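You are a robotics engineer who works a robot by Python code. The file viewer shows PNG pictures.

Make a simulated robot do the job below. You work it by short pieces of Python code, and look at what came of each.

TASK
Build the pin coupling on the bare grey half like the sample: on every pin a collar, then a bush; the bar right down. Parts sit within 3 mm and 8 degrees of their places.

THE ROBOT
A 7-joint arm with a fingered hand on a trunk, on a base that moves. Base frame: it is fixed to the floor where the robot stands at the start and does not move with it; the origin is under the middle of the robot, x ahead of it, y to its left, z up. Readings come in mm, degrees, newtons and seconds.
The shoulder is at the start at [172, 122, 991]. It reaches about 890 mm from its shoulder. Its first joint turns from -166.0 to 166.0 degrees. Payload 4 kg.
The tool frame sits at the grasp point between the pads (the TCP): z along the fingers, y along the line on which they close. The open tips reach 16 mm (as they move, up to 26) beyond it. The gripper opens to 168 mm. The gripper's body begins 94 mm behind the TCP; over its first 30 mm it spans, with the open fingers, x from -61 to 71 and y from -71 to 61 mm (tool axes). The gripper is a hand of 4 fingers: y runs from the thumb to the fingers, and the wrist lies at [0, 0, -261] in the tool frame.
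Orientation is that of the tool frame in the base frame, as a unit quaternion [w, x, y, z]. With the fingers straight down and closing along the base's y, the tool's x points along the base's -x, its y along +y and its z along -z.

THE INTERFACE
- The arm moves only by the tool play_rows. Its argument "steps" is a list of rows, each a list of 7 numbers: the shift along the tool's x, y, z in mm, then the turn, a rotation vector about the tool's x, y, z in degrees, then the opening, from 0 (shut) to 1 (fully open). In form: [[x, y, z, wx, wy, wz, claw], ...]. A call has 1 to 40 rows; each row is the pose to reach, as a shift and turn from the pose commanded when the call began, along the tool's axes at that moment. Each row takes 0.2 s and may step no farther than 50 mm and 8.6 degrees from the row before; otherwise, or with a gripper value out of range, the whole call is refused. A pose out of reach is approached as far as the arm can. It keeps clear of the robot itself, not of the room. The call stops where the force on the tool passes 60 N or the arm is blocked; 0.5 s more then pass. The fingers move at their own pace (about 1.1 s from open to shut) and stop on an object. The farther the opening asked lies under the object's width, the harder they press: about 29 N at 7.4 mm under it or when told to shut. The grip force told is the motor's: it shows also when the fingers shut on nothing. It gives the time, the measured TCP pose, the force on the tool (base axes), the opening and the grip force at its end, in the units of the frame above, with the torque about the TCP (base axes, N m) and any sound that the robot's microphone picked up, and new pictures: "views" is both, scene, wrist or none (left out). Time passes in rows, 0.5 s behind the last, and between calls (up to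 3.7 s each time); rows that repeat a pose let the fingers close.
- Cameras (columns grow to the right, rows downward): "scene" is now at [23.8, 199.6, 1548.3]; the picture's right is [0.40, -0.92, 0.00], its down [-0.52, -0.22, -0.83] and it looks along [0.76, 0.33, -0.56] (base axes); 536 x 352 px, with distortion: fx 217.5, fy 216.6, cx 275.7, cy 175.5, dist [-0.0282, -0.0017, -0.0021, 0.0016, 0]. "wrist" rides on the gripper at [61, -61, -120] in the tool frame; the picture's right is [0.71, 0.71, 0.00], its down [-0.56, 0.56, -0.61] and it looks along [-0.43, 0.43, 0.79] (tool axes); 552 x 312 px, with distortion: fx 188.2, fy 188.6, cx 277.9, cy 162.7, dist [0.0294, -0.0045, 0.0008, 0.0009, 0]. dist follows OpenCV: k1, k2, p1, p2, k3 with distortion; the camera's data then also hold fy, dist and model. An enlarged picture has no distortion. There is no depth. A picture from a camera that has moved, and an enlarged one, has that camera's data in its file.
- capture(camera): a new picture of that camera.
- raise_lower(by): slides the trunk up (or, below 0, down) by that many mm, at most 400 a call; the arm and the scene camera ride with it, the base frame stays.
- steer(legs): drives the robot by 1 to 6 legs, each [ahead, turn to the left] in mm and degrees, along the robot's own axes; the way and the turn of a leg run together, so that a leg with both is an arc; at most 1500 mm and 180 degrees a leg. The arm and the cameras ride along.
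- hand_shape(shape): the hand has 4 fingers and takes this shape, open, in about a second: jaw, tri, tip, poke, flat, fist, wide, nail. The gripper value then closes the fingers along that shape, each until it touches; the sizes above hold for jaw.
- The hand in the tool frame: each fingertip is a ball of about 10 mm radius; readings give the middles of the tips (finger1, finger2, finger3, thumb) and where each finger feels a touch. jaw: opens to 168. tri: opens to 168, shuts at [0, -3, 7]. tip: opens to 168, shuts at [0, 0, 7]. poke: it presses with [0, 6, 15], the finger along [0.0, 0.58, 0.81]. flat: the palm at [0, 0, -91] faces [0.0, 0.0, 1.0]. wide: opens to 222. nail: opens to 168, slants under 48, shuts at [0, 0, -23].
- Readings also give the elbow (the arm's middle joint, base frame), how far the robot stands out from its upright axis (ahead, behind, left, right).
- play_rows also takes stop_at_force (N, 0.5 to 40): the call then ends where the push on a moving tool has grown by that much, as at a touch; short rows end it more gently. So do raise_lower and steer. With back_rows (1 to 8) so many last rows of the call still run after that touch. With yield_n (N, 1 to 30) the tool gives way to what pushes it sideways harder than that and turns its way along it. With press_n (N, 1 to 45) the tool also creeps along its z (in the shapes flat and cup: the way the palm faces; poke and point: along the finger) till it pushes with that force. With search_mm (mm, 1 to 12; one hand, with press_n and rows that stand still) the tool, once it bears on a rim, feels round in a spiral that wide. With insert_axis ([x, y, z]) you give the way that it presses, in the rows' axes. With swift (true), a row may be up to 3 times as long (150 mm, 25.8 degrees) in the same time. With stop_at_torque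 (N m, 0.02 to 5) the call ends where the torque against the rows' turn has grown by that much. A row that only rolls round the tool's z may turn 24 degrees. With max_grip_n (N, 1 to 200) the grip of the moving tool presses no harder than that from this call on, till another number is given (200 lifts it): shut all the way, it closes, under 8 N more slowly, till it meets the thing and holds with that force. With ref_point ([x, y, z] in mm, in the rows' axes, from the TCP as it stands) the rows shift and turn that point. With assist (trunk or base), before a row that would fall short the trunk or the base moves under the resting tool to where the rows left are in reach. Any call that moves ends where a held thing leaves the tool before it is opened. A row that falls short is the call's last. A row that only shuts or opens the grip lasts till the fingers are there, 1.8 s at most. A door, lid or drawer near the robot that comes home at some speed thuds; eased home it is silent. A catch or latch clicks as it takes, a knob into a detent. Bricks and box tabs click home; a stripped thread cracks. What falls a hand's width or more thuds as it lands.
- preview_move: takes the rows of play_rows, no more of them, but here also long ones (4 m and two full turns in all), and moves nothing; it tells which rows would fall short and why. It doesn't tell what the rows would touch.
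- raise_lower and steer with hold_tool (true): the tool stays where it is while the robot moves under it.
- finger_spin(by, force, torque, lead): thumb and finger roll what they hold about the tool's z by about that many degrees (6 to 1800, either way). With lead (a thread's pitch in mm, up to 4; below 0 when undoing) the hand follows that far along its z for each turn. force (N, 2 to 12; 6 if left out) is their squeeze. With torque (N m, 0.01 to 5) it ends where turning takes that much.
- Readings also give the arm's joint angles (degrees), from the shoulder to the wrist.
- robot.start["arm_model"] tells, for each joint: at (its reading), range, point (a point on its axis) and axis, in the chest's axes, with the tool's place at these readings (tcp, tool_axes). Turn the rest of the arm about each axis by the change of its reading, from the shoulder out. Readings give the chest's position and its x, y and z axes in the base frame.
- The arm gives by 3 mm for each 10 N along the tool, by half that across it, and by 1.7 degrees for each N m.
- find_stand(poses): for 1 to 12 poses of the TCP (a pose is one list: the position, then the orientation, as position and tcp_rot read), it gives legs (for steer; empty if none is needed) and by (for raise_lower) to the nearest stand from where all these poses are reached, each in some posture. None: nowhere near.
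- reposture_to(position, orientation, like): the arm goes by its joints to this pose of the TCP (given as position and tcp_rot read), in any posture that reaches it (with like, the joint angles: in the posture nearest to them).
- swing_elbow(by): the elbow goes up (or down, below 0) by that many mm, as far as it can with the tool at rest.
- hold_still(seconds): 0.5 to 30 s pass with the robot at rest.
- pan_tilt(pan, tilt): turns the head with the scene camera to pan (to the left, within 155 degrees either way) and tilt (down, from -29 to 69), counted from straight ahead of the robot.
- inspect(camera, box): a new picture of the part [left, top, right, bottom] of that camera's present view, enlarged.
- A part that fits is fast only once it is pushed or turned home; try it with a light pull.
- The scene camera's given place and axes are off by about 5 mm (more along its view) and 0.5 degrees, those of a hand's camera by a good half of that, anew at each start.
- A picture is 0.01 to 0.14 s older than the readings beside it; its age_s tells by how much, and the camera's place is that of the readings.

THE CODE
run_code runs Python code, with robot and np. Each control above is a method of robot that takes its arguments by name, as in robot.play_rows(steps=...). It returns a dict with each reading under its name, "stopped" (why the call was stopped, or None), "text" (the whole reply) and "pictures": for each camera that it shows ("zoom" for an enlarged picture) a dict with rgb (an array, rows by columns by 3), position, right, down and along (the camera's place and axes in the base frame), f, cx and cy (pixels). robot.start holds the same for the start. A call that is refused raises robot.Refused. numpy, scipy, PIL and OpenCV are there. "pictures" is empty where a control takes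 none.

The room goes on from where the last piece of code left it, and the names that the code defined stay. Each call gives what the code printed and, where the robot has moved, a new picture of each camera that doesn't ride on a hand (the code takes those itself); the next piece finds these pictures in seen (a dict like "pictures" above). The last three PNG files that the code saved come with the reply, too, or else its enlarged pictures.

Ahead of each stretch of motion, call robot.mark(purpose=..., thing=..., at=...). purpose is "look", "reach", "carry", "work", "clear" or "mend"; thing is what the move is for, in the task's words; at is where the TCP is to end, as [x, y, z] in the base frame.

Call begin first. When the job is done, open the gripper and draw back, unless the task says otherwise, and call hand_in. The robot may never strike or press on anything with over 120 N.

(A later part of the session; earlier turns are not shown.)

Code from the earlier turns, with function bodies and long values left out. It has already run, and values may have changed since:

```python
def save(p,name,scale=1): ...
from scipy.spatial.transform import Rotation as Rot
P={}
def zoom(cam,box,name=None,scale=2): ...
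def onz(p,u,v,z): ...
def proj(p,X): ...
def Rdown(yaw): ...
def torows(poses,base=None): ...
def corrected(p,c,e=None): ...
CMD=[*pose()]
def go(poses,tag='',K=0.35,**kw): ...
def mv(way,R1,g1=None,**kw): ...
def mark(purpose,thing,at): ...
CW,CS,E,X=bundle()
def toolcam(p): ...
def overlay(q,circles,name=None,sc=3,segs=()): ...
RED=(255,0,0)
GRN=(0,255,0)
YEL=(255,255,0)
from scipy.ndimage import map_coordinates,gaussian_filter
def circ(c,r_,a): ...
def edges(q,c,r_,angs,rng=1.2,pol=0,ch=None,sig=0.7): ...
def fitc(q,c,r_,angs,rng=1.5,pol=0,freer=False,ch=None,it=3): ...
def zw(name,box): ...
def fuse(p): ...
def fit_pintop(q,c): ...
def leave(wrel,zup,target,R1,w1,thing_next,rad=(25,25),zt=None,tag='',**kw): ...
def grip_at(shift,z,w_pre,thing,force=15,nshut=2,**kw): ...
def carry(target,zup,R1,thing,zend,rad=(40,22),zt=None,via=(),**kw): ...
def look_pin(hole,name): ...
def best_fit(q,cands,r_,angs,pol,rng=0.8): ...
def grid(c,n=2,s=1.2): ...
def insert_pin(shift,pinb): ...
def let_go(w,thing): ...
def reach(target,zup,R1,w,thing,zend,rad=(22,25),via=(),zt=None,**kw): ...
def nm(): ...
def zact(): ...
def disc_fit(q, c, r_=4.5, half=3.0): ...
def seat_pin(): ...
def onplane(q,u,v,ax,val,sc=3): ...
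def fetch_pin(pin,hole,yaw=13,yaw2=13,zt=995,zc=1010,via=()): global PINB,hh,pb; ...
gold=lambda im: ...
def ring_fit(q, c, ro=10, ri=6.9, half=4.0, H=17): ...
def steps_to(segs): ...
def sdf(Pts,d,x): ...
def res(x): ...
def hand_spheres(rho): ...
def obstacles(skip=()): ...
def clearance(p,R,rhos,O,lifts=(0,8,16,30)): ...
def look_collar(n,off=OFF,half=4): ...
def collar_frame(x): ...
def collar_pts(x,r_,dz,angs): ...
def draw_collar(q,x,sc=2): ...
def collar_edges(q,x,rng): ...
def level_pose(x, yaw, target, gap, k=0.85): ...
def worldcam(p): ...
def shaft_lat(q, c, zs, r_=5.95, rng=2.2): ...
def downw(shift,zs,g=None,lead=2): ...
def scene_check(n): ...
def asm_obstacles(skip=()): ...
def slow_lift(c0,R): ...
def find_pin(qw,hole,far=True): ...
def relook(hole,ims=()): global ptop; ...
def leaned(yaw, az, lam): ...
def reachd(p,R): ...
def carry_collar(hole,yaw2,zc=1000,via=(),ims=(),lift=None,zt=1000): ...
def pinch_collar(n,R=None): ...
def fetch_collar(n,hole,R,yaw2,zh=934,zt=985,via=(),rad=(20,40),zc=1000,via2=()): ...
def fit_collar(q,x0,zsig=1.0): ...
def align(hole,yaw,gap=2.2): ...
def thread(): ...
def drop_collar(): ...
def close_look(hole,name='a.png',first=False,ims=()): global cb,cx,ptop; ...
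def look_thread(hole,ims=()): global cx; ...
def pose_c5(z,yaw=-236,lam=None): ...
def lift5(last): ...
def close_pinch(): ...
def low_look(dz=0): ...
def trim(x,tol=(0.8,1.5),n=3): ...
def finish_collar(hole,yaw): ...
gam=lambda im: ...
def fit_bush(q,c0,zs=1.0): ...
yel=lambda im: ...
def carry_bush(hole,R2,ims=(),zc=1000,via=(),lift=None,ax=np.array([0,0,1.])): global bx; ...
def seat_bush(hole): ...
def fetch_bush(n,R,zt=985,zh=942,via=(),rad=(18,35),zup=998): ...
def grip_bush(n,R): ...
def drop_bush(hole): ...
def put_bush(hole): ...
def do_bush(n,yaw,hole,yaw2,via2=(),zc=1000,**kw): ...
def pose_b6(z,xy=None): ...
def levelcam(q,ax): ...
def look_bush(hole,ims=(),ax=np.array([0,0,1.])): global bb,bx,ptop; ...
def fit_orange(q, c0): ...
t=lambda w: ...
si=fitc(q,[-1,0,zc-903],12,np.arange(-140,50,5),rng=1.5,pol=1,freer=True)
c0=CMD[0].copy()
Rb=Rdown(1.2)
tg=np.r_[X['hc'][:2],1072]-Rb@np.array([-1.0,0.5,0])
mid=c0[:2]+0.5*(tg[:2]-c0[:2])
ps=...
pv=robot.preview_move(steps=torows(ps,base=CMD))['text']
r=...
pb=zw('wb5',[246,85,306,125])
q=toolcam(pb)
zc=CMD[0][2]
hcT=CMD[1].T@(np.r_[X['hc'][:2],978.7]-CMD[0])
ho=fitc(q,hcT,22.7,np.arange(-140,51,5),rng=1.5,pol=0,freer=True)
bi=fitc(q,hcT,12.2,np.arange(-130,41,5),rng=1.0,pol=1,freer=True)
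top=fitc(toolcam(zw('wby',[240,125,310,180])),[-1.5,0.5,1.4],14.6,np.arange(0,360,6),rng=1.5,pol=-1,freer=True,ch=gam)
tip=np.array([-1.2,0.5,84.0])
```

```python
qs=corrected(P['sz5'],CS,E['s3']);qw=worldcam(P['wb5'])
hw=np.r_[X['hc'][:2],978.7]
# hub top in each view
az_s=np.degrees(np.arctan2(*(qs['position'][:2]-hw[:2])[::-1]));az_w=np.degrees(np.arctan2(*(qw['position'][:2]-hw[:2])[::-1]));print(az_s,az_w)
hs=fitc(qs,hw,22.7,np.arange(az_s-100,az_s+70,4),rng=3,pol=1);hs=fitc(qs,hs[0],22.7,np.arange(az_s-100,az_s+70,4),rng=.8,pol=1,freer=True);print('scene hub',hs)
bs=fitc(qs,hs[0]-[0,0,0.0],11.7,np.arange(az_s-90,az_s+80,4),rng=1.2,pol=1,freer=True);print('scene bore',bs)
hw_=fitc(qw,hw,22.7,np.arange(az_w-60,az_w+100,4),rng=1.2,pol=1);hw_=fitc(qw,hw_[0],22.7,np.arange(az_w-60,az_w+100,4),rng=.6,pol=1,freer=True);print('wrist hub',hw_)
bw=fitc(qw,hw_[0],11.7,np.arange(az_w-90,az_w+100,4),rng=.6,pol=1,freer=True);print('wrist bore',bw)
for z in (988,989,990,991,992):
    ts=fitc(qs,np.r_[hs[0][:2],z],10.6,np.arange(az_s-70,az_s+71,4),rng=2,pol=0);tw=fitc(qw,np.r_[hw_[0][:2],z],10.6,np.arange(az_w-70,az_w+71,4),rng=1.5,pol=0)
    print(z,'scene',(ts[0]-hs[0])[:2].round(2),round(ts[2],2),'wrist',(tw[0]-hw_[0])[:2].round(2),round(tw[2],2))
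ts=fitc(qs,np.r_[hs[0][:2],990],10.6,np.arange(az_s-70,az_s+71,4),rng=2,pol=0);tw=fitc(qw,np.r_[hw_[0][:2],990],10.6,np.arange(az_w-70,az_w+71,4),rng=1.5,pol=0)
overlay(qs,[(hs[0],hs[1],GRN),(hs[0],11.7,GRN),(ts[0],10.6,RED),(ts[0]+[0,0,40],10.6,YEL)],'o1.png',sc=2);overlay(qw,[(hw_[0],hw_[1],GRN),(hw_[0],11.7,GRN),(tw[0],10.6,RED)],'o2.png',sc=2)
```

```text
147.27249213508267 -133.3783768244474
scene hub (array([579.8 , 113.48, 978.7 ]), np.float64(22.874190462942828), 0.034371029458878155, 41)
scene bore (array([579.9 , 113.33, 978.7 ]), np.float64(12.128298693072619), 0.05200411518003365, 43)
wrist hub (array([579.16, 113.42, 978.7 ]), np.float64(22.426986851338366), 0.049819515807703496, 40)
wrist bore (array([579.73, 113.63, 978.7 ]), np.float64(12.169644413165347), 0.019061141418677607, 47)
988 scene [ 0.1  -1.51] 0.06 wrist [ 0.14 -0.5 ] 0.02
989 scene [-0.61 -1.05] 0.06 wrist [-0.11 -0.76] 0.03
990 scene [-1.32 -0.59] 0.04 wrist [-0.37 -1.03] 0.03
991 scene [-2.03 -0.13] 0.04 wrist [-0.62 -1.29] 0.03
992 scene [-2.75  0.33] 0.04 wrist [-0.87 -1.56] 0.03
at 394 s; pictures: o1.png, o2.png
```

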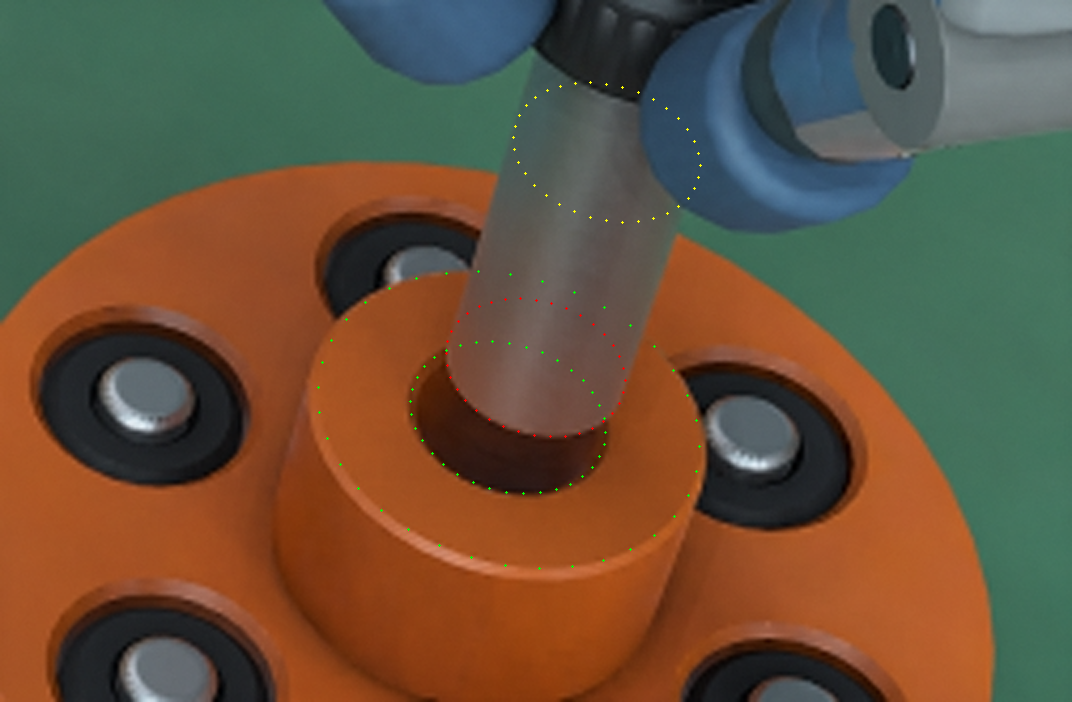

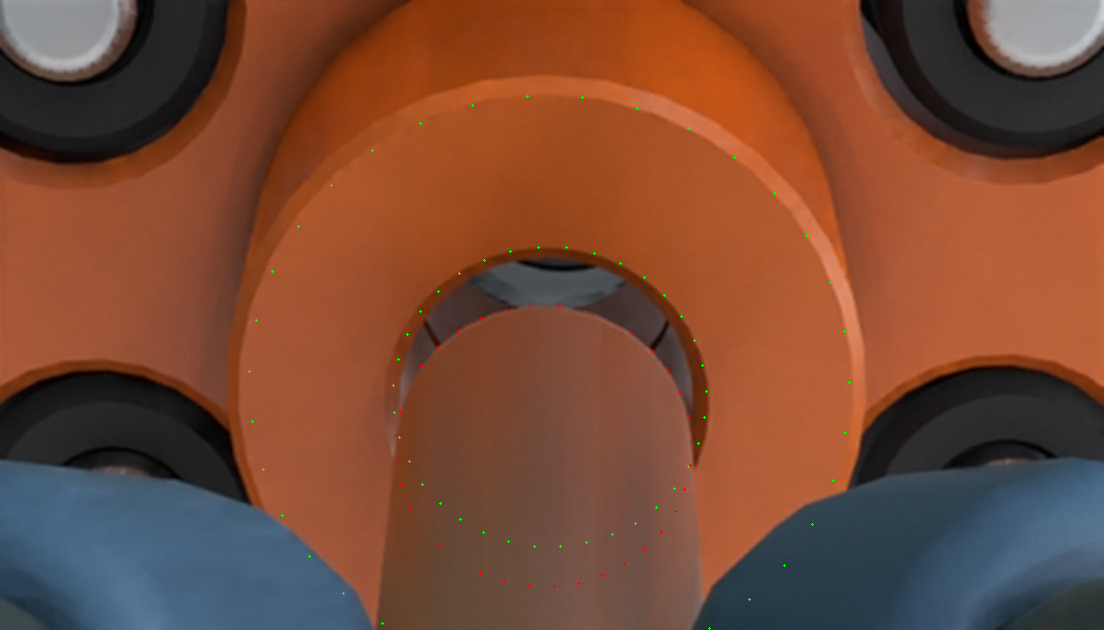

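```python
pA,RA=CMD[0].copy(),CMD[1].copy()
RBn=Rot.from_rotvec(0.8*np.array([0.0085,-0.0134,0])).as_matrix()@RA
shw=np.array([-0.2,0.4,0])
zs=steps_to([(6,3),(13,1.8),(55,5),(63,2.7),(73,5),(79.5,1.7)])
ps=[(pA+shw-[0,0,z],RBn,0.0) for z in zs];print(len(ps))
mark('carry','bar',np.r_[(pA+shw)[:2],996])
r=go(ps,'lower bar',stop_at_force=9)
pb=zw('wb6',[195,40,355,200]);fuse(pb);save(pb,'wb6.png',2)
zs_=zoom('scene',[310,175,360,228],'sz6',2)
print(CMD[0],r['text'][-500:])
```

```text
24
t 398.9 pos [577.0, 112.9, 998.9] yaw 1.1 tilt [0.22, 0.69] F [-0.4, 1.8, -1.9] M [0.07, 0.03, -0.01] w 31.2 gf 17.8 stop stopped in row 24: the force on the tool changed by as much as was asked; the commanded pose now lies on the row's line, as far along as the tool got
   meas-cmd [-1.07 -0.04  5.99] [ 0.11  0.25 -0.06] tips [[22.3, 0.0, 5.6], [0.1, 23.4, 6.8], [-23.1, 0.3, 5.7], [0.1, -23.0, 6.2]]
[577.39 112.72 998.24] .3, 1371.2]
joints allow a turn about the tool's z of: [300.0, -80.0]
trunk travel left (down, up): [-593.0, -3.0]
robot x, y, heading: [172.6, 253.8, 13.2]
stands out: [440.0, 263.0, 267.0, 302.0]
chest position: [169.9, 251.0, 1108.6]
chest axes: [[0.9735, 0.2285, -0.0002], [-0.2285, 0.9735, 0.0], [0.0001, 0.0, 1.0]]
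head pan, tilt: [-21.9, 47.1]
stopped in row 24: the force on the tool changed by as much as was asked; the commanded pose now lies on the row's line, as far along as the tool got
at 399 s; pictures: scene, wb6.png, sz6.png
```

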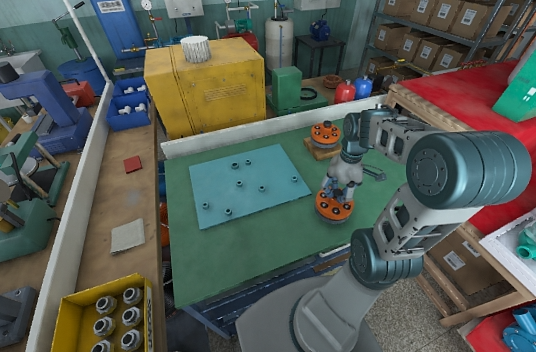

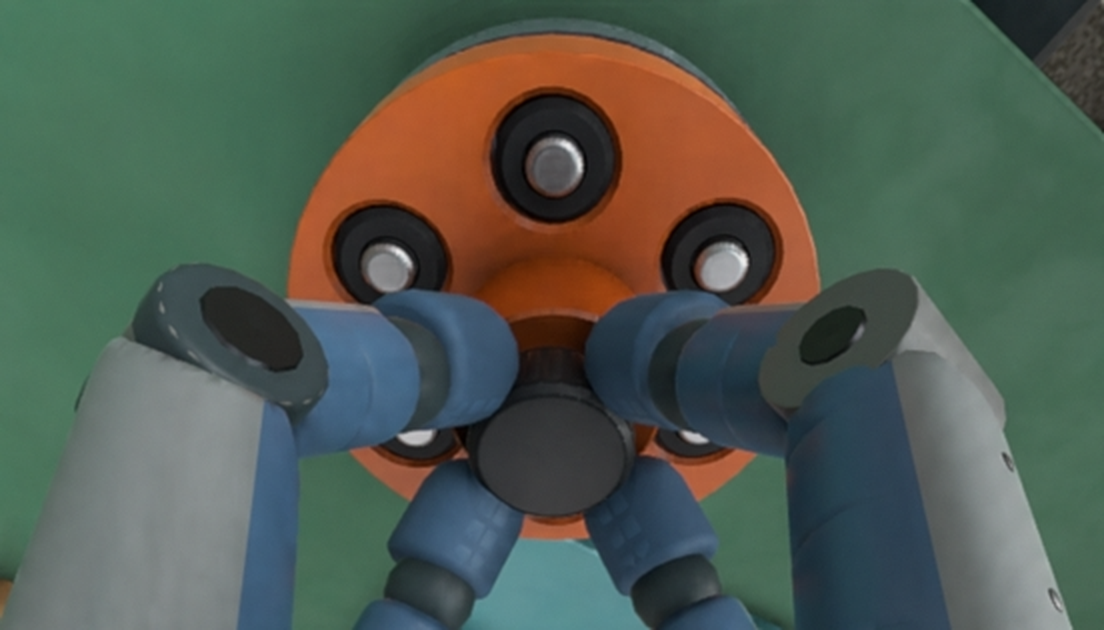

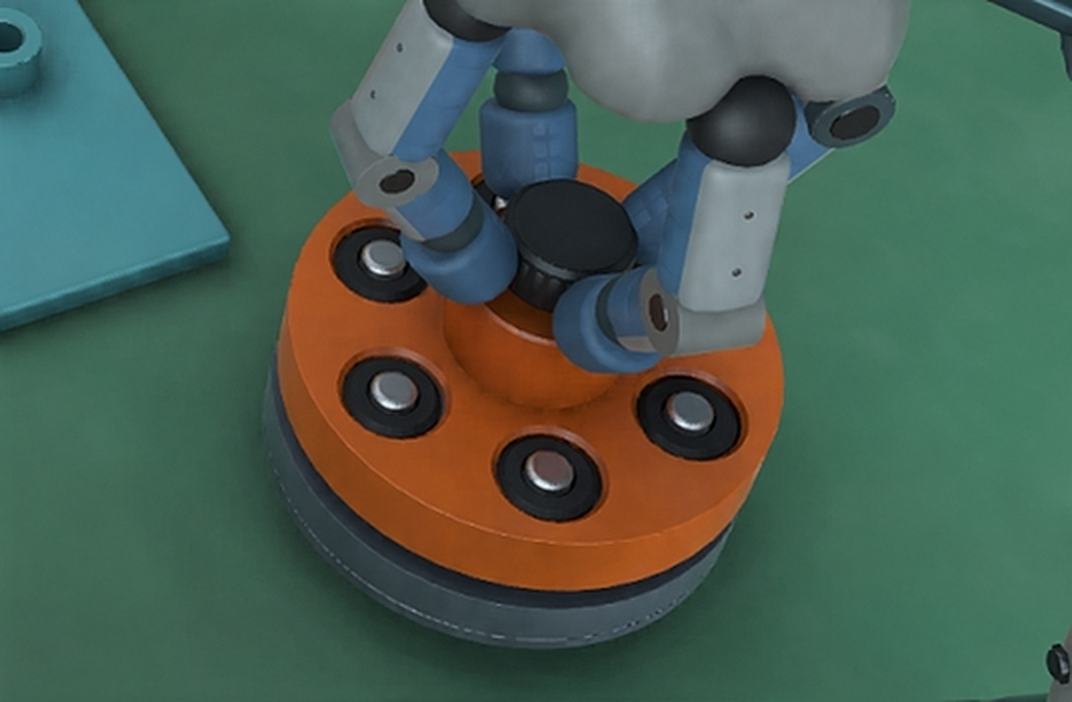

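```python
r=let_go(56,'bar')
pb=zw('wb7',[229,85,321,190]);fuse(pb);save(pb,'wb7.png',2)
zs_=zoom('scene',[322,184,350,210],'sz7',2)
zs2=zoom('scene',[310,115,338,141],'sz8',2)
print(CMD[0])
```

```text
t 400.0 pos [577.1, 112.8, 999.5] yaw 1.1 tilt [0.45, 0.58] F [0.1, 0.3, 0.2] M [-0.01, -0.04, 0.01] w 54.5 gf 0.0 stop None
   meas-cmd [-0.29  0.08  1.26] [-0.08 -0.08 -0.03] tips [[37.4, -0.1, 7.3], [0.3, 38.3, 6.9], [-36.9, 0.2, 7.0], [0.0, -37.3, 7.0]]
[577.02 112.59 999.29]
at 400 s; pictures: scene, wb7.png, sz7.png, sz8.png
```

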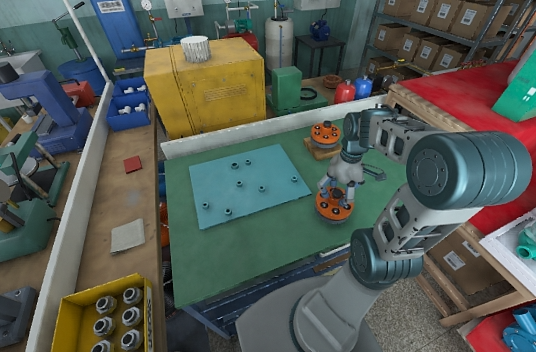

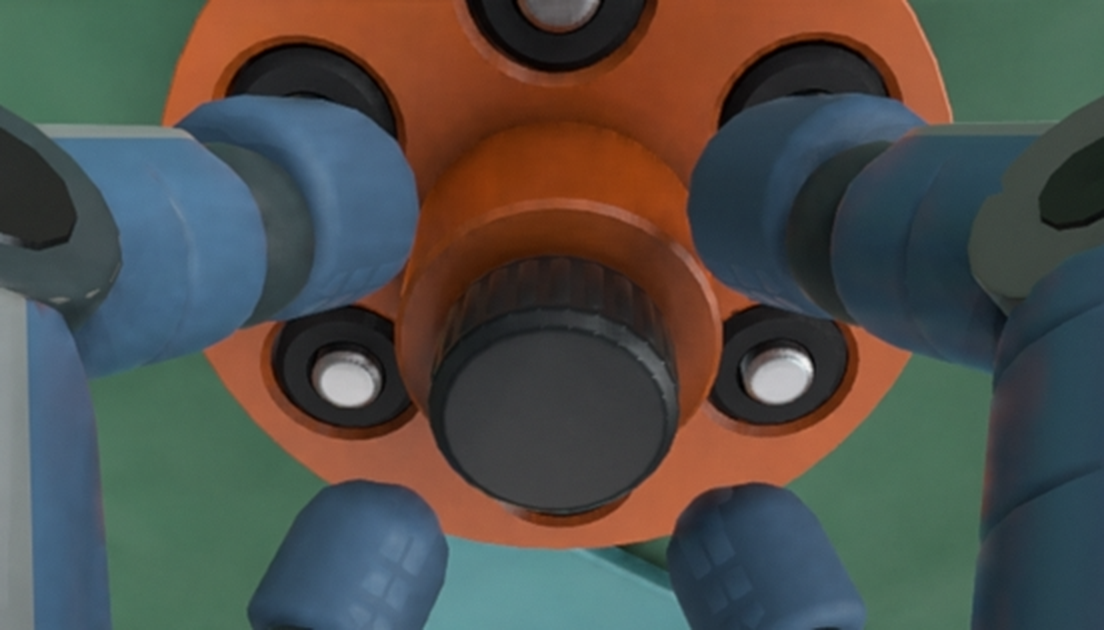

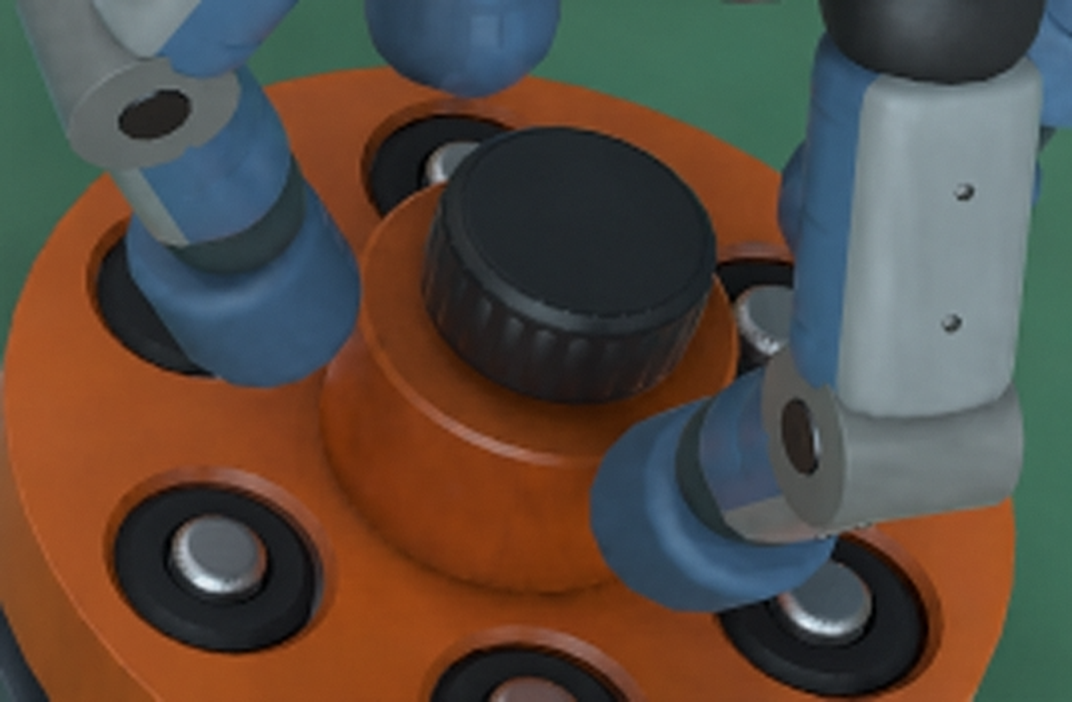

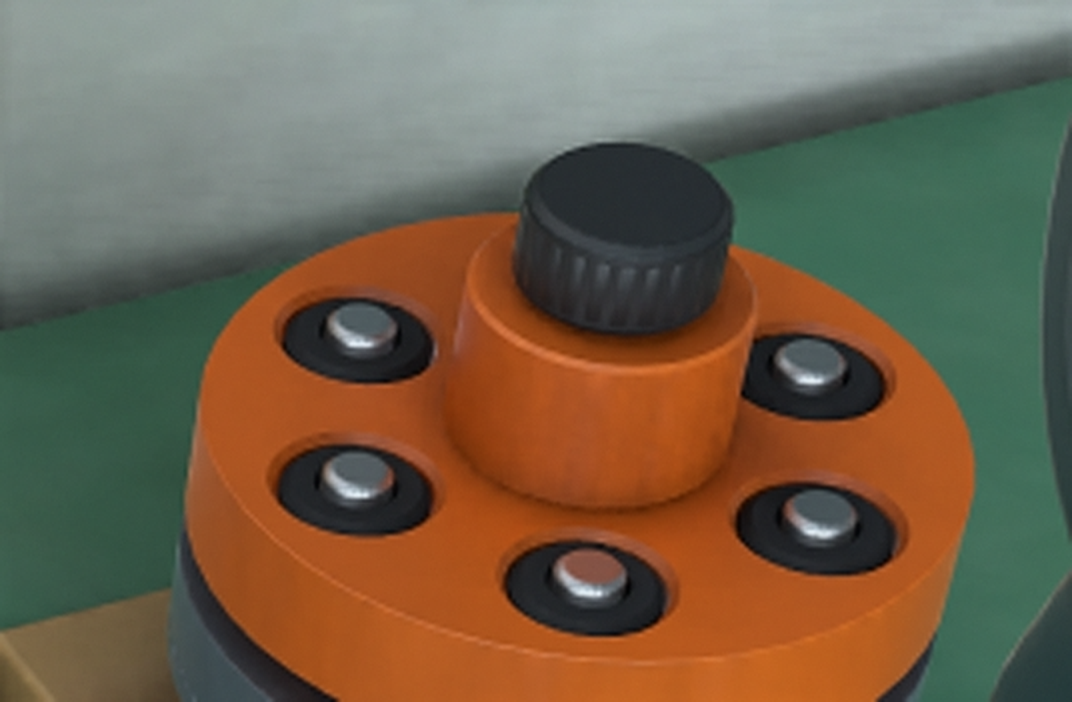

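```python
def head_height(q,hub0,name):
    az=np.degrees(np.arctan2(*(q['position'][:2]-hub0[:2])[::-1]))
    A=np.arange(az-95,az+96,4)
    h=best_fit(q,grid(hub0,2),22.8,A,1,rng=1.0)
    h=fitc(q,h[0],22.8,A,rng=.6,pol=1,freer=True)
    out=[]
    for dz in np.arange(14,22.1,1):
        t=fitc(q,h[0]+[0,0,dz],14.6,np.arange(0,360,6),rng=1.2,pol=1,freer=True,ch=gam)
        d=(t[0]-h[0])[:2];u=np.array([np.cos(np.radians(az)),np.sin(np.radians(az))])
        out.append((dz,round(float(d@u),2),round(float(t[1]),2),round(t[2],2)))
    print(name,'hub',h[0].round(1),round(h[1],2),round(h[2],2));print(out)
    return h
qs=corrected(P['sz7'],CS,E['s3']);h1=head_height(qs,np.array([579.8,113.5,978.7]),'mine')
q8=corrected(P['sz8'],CS,E['s3'])
# the sample's hub: its height from the known hub radius
for z in (1000,1010,1020,1030):
    a=onz(q8,468/2,282/2,z);b=onz(q8,756/2,300/2,z);print(z,np.linalg.norm(a-b)/2,((a+b)/2).round(1))
```

```text
mine hub [579.  113.4 978.7] 22.94 0.05
[(np.float64(14.0), 0.28, 14.96, 0.17), (np.float64(15.0), -0.13, 14.01, 0.27), (np.float64(16.0), -1.14, 14.27, 0.13), (np.float64(17.0), -1.32, 15.18, 0.09), (np.float64(18.0), -0.43, 15.14, 0.1), (np.float64(19.0), 0.44, 15.12, 0.09), (np.float64(20.0), 1.34, 15.09, 0.09), (np.float64(21.0), 0.37, 15.18, 0.15), (np.float64(22.0), 0.4, 14.54, 0.16)]
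1000 24.114287860417328 [ 955.3   32.3 1000. ]
1010 23.686628906455237 [ 941.2   38.5 1010. ]
1020 23.2589699524932 [ 927.    44.7 1020. ]
1030 22.831310998531098 [ 912.9   51.  1030. ]
at 400 s; pictures: none, as the robot has not moved
```

```python
red=lambda im: im[...,0]-im[...,2]
def seat(q,hub0,name):
    az=np.degrees(np.arctan2(*(q['position'][:2]-hub0[:2])[::-1]));u=np.array([np.cos(np.radians(az)),np.sin(np.radians(az))])
    A=np.arange(az-100,az+20,4) if name=='mine' else np.arange(az-90,az+91,4)
    h=best_fit(q,grid(hub0,2),22.8,A,1,rng=1.0);h=fitc(q,h[0],22.8,A,rng=.6,pol=1)
    res=[]
    for dz in np.arange(-2,6,0.25):
        e=edges(q,h[0]+[0,0,dz],16.7,np.arange(az-40,az+41,4),2.5,1,red)
        res.append((dz,np.median(np.hypot(*(e[:,:2]-h[0][:2]).T))-16.7))
    res=np.array(res);zl=np.interp(0,res[:,1],res[:,0])
    res=[]
    for dz in np.arange(14,23,0.25):
        e=edges(q,h[0]+[0,0,dz],14.9,np.arange(az+160,az+201,4),2.5,1,None)
        res.append((dz,np.median(np.hypot(*(e[:,:2]-h[0][:2]).T))-14.9))
    res=np.array(res);zt=np.interp(0,-res[:,1],res[:,0])
    print(name,h[0].round(1),round(h[2],2),'head lower edge over hub',round(zl,2),'top',round(zt,2))
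    return overlay(q,[(h[0],22.8,GRN),(h[0]+[0,0,zl],16.7,YEL),(h[0]+[0,0,zt],14.9,RED)],name+'.png',sc=2)
seat(qs,np.array([579.5,113.5,978.7]),'mine');_=seat(q8,np.array([941.2,38.5,1010.]),'sample')
```

```text
Traceback (most recent call last):
  File "code145", line 19, in <module>
    seat(qs,np.array([579.5,113.5,978.7]),'mine');_=seat(q8,np.array([941.2,38.5,1010.]),'sample')
    ~~~~^^^^^^^^^^^^^^^^^^^^^^^^^^^^^^^^^^^^^^^^^
  File "code145", line 15, in seat
    res.append((dz,np.median(np.hypot(*(e[:,:2]-h[0][:2]).T))-14.9))
                                        ~^^^^^^
IndexError: too many indices for array: array is 1-dimensional, but 2 were indexed
at 400 s; pictures: none, as the robot has not moved
```

```python
def seat(q,hub0,name):
    az=np.degrees(np.arctan2(*(q['position'][:2]-hub0[:2])[::-1]))
    A=np.arange(az-100,az+20,4) if name=='mine' else np.arange(az-90,az+91,4)
    h=best_fit(q,grid(hub0,2),22.8,A,1,rng=1.0);h=fitc(q,h[0],22.8,A,rng=.6,pol=1)
    def scan(dzs,r_,angs,ch,sg):
        res=[]
        for dz in dzs:
            e=edges(q,h[0]+[0,0,dz],r_,angs,2.0,1,ch)
            if len(e)>=0.6*len(angs): res.append((dz,sg*(np.median(np.hypot(*(e[:,:2]-h[0][:2]).T))-r_)))
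        res=np.array(res);return float(np.interp(0,res[:,1],res[:,0]))
    zl=scan(np.arange(-1,4,0.25),16.7,np.arange(az-40,az+41,4),red,1)
    zt=scan(np.arange(16.5,21,0.25),14.9,np.arange(az+160,az+201,4),None,-1)
    print(name,h[0].round(1),round(h[2],2),'head lower edge over hub',round(zl,2),'top',round(zt,2))
    overlay(q,[(h[0],22.8,GRN),(h[0]+[0,0,zl],16.7,YEL),(h[0]+[0,0,zt],14.9,RED)],name+'.png',sc=2)
seat(qs,np.array([579.5,113.5,978.7]),'mine');seat(q8,np.array([941.2,38.5,1010.]),'sample')
```

```text
mine [579.  113.6 978.7] 0.05 head lower edge over hub 2.75 top 18.75
sample [ 942.6   37.9 1010. ] 0.08 head lower edge over hub 1.63 top 18.2
at 400 s; pictures: mine.png, sample.png
```

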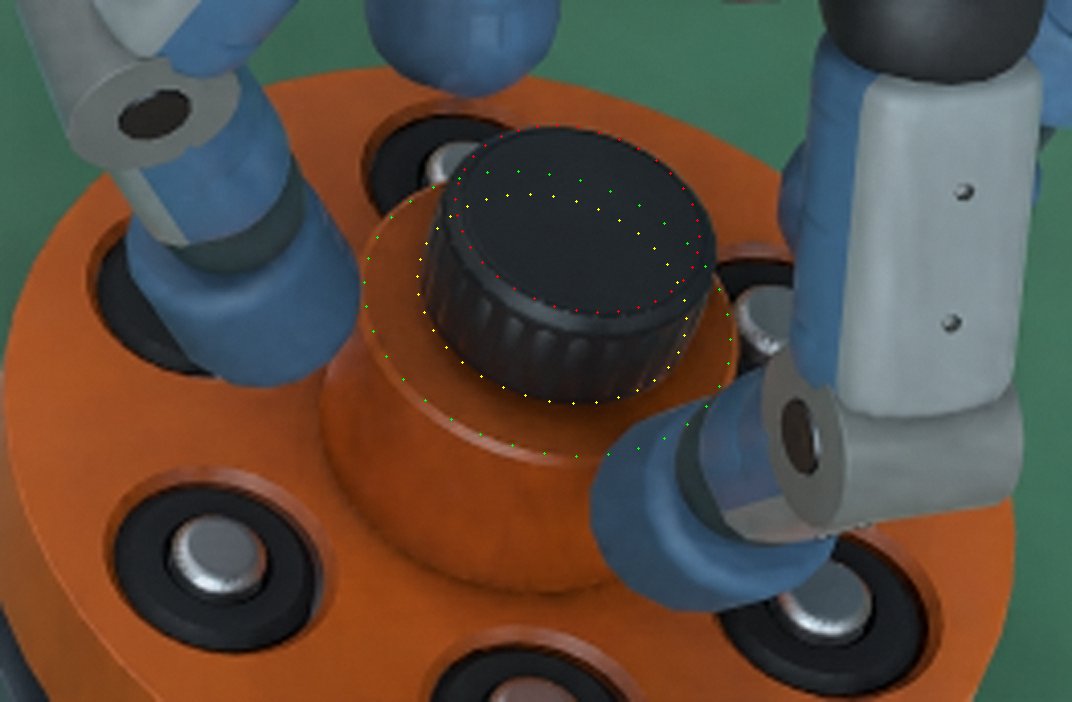

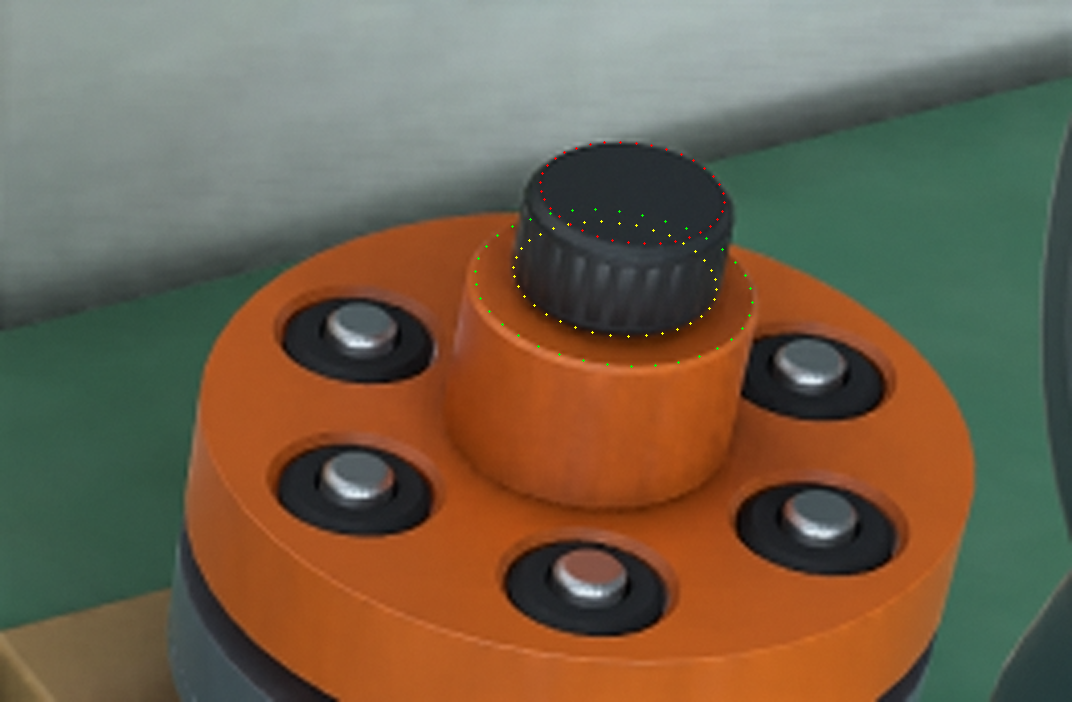

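```python
q=toolcam(P['wb7'])
for zt in (1.5,2.5,3.5):
    print(zt,fitc(q,[-2.5,1,zt],14.6,np.arange(0,360,6),rng=1.5,pol=0,freer=True,ch=gam))
c0=CMD[0].copy();te=np.r_[c0[:2],1130]
mark('clear','bar',te)
ps=mv([te],CMD[1],1.0,acc=8,v0=6,vmax=30,gr=(.2,.95))
print(np.array([np.r_[p[0],p[2]] for p in ps]).round(2))
pv=robot.preview_move(steps=torows(ps,base=CMD))['text'];print(pv)
if 'every row is in reach' in pv:
    r=go(ps,'draw back',max_grip_n=200)
    zs_=zoom('scene',[312,184,360,228],'sz9',2)
    pb=zw('wb8',[229,40,321,140]);save(pb,'wb8.png',2)
    zz=zoom('scene',[180,110,400,250],'sz10',2)
```

```text
1.5 (array([-1.11,  0.84,  1.5 ]), np.float64(14.977986795403865), 0.12380234654594524, 49)
2.5 (array([-1.61,  1.35,  2.5 ]), np.float64(15.099159261554908), 0.1377690353799289, 50)
3.5 (array([-2.11,  1.83,  3.5 ]), np.float64(15.218862399188803), 0.13326890187249352, 50)
[[ 577.02  112.59 1005.89    0.33]
 [ 577.02  112.59 1019.12    0.33]
 [ 577.02  112.59 1039.      0.43]
 [ 577.02  112.59 1065.04    0.6 ]
 [ 577.02  112.59 1090.94    0.78]
 [ 577.02  112.59 1110.6     0.91]
 [ 577.02  112.59 1123.62    1.  ]
 [ 577.02  112.59 1130.      1.  ]]
every row is in reach
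fingertips at the last pose, as now bent (base frame): [[541.0, 113.0, 1123.0], [577.0, 152.0, 1124.0], [615.0, 115.0, 1124.0], [579.0, 77.0, 1123.0]]
t 402.1 pos [576.3, 114.5, 1131.4] yaw 1.1 tilt [0.45, 0.46] F [-0.3, -0.1, 0.2] M [0.01, 0.02, -0.05] w 166.4 gf 0.2 stop None
   meas-cmd [-0.72  1.91  1.4 ] [-0.16 -0.07 -0.  ] tips [[93.9, 0.3, 7.0], [-0.3, 93.5, 5.8], [-92.7, 0.4, 7.0], [0.0, -92.6, 6.7]]
at 402 s; pictures: scene, sz9.png, wb8.png, sz10.png
```

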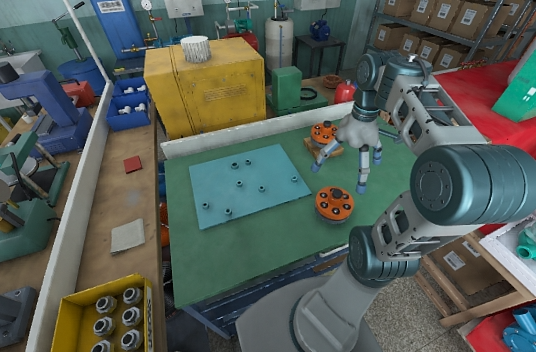

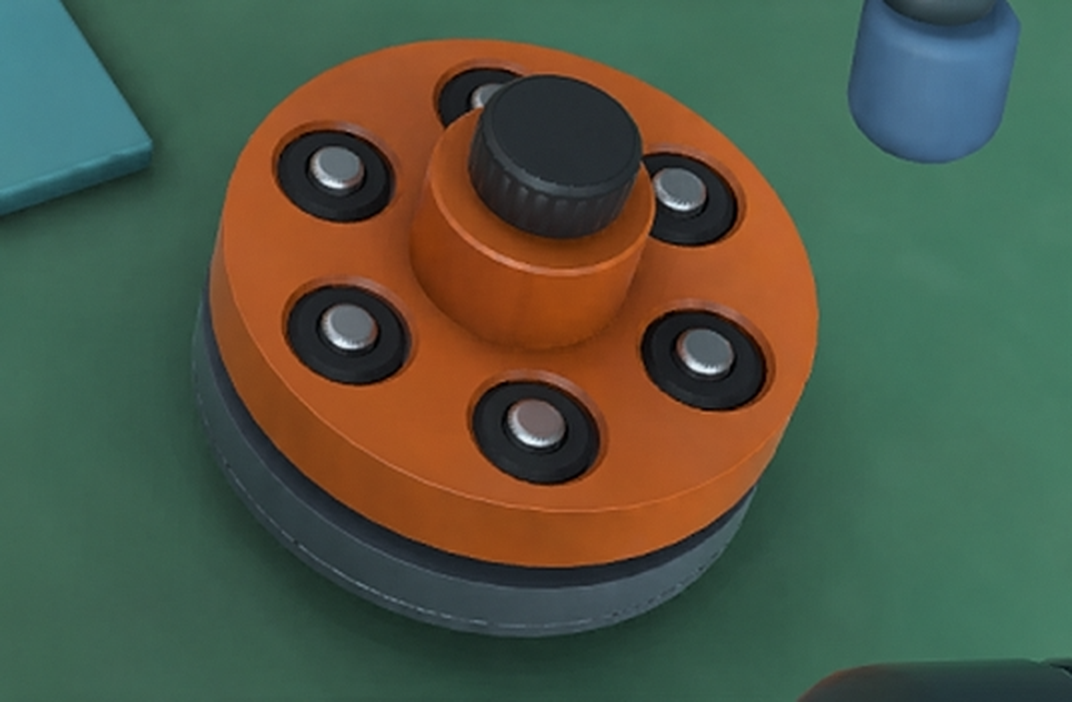

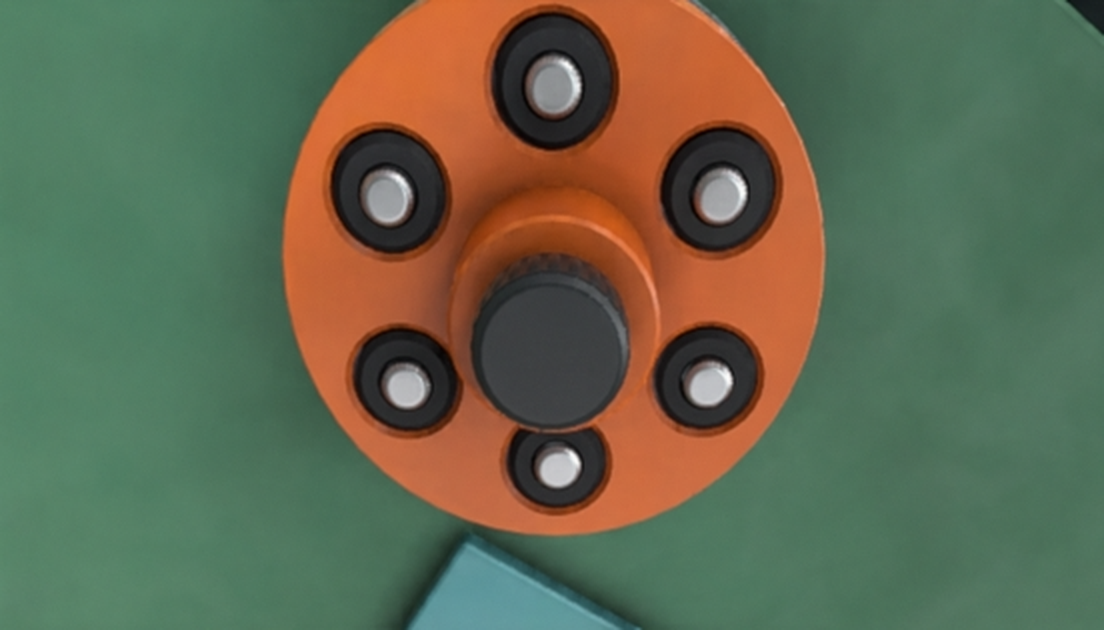

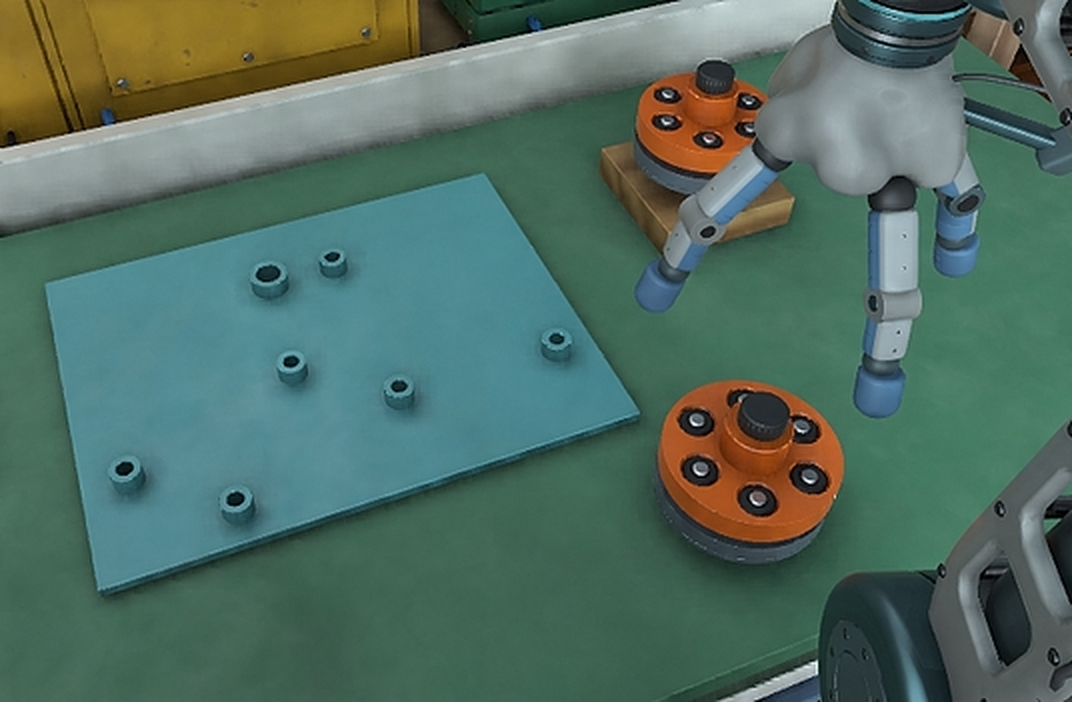

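```python
q9=corrected(P['sz9'],CS,E['s3']);seat(q9,np.array([579.5,113.5,978.7]),'built')
zs_=zoom('scene',[304,116,344,156],'sz11',2);q11=corrected(P['sz11'],CS,E['s3'])
def profile_side(q,hub,name,da):
    az=np.degrees(np.arctan2(*(q['position'][:2]-hub[:2])[::-1]))+da
    dz=np.arange(-85,-20,0.25);pts=np.array([hub+[65*np.cos(np.radians(az)),65*np.sin(np.radians(az)),d] for d in dz]);m=proj(q,pts)
    im=np.asarray(q['rgb']).astype(float);v=np.array([map_coordinates(gaussian_filter(im[...,k],0.8),[m[:,1],m[:,0]],order=1) for k in range(3)])
    g=np.linalg.norm(np.gradient(v,axis=1),axis=0);pk=[(float(dz[i]),round(float(g[i]),1)) for i in range(1,len(g)-1) if g[i]>g[i-1] and g[i]>=g[i+1] and g[i]>2.0]
    print(name,da,pk)
for da in (-30,-10):
    profile_side(q9,np.array([579.5,113.5,978.7]),'built',da);profile_side(q11,np.array([942.6,37.9,1010.]),'sample',da)
```

```text
built [578.9 113.5 978.7] 0.08 head lower edge over hub 2.88 top 19.0
built -30 [(-75.0, 4.3), (-73.25, 3.9), (-58.0, 3.7), (-49.25, 11.9), (-28.0, 7.0)]
sample -30 [(-78.0, 9.5), (-74.5, 2.9), (-72.75, 2.6), (-58.0, 10.5), (-55.5, 2.5), (-50.25, 23.1), (-29.0, 3.7), (-27.5, 3.0)]
built -10 [(-78.75, 3.6), (-75.25, 7.1), (-73.5, 6.5), (-60.25, 2.4), (-58.5, 5.3), (-50.0, 13.3), (-28.75, 7.2), (-27.0, 3.8)]
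sample -10 [(-78.0, 13.9), (-76.0, 2.2), (-74.0, 2.1), (-58.25, 17.1), (-55.5, 2.4), (-50.25, 23.5), (-29.0, 4.3), (-27.75, 6.5)]
at 402 s; pictures: built.png, sz11.png
```

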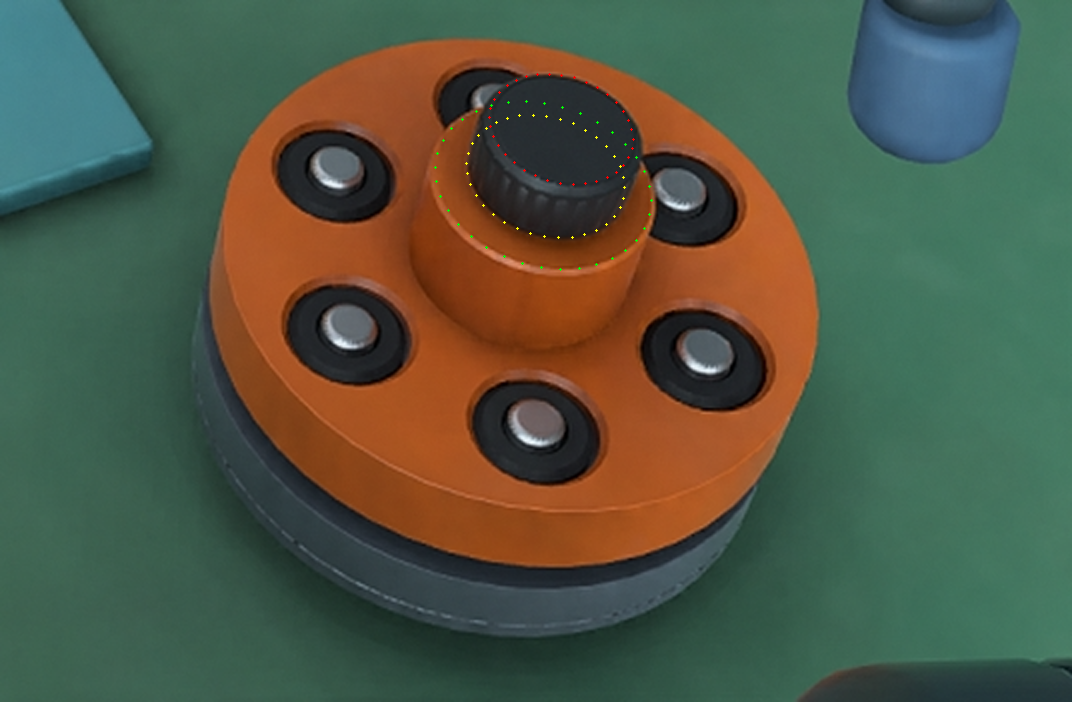

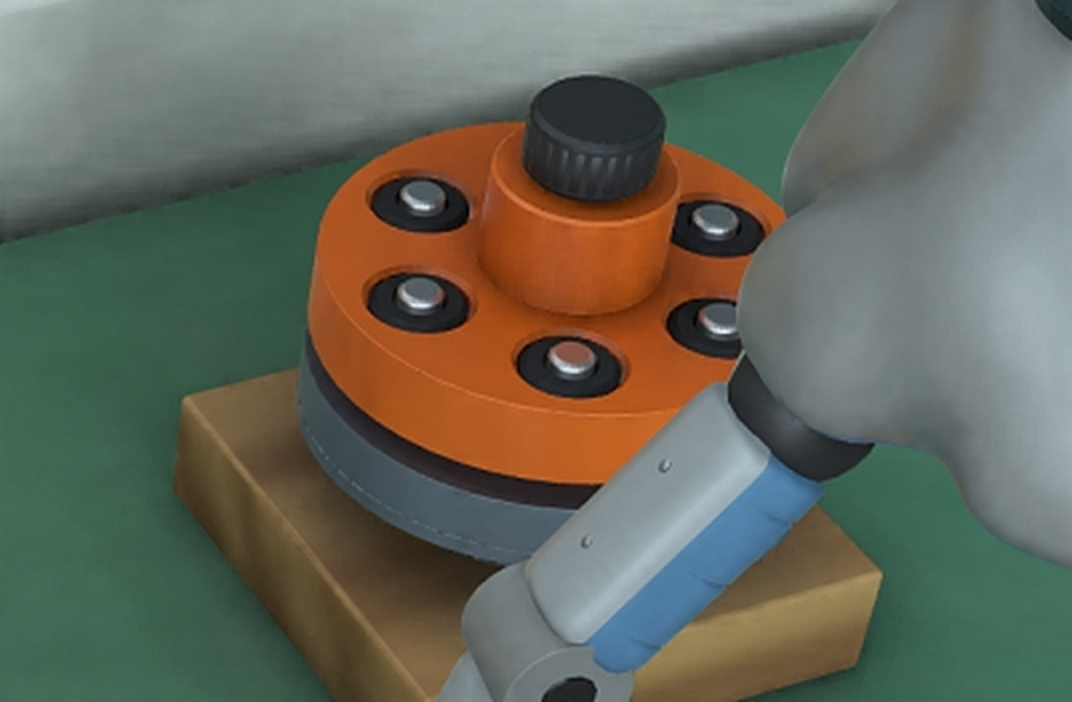

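Request:
hand_in()

```text
Handed in.
```

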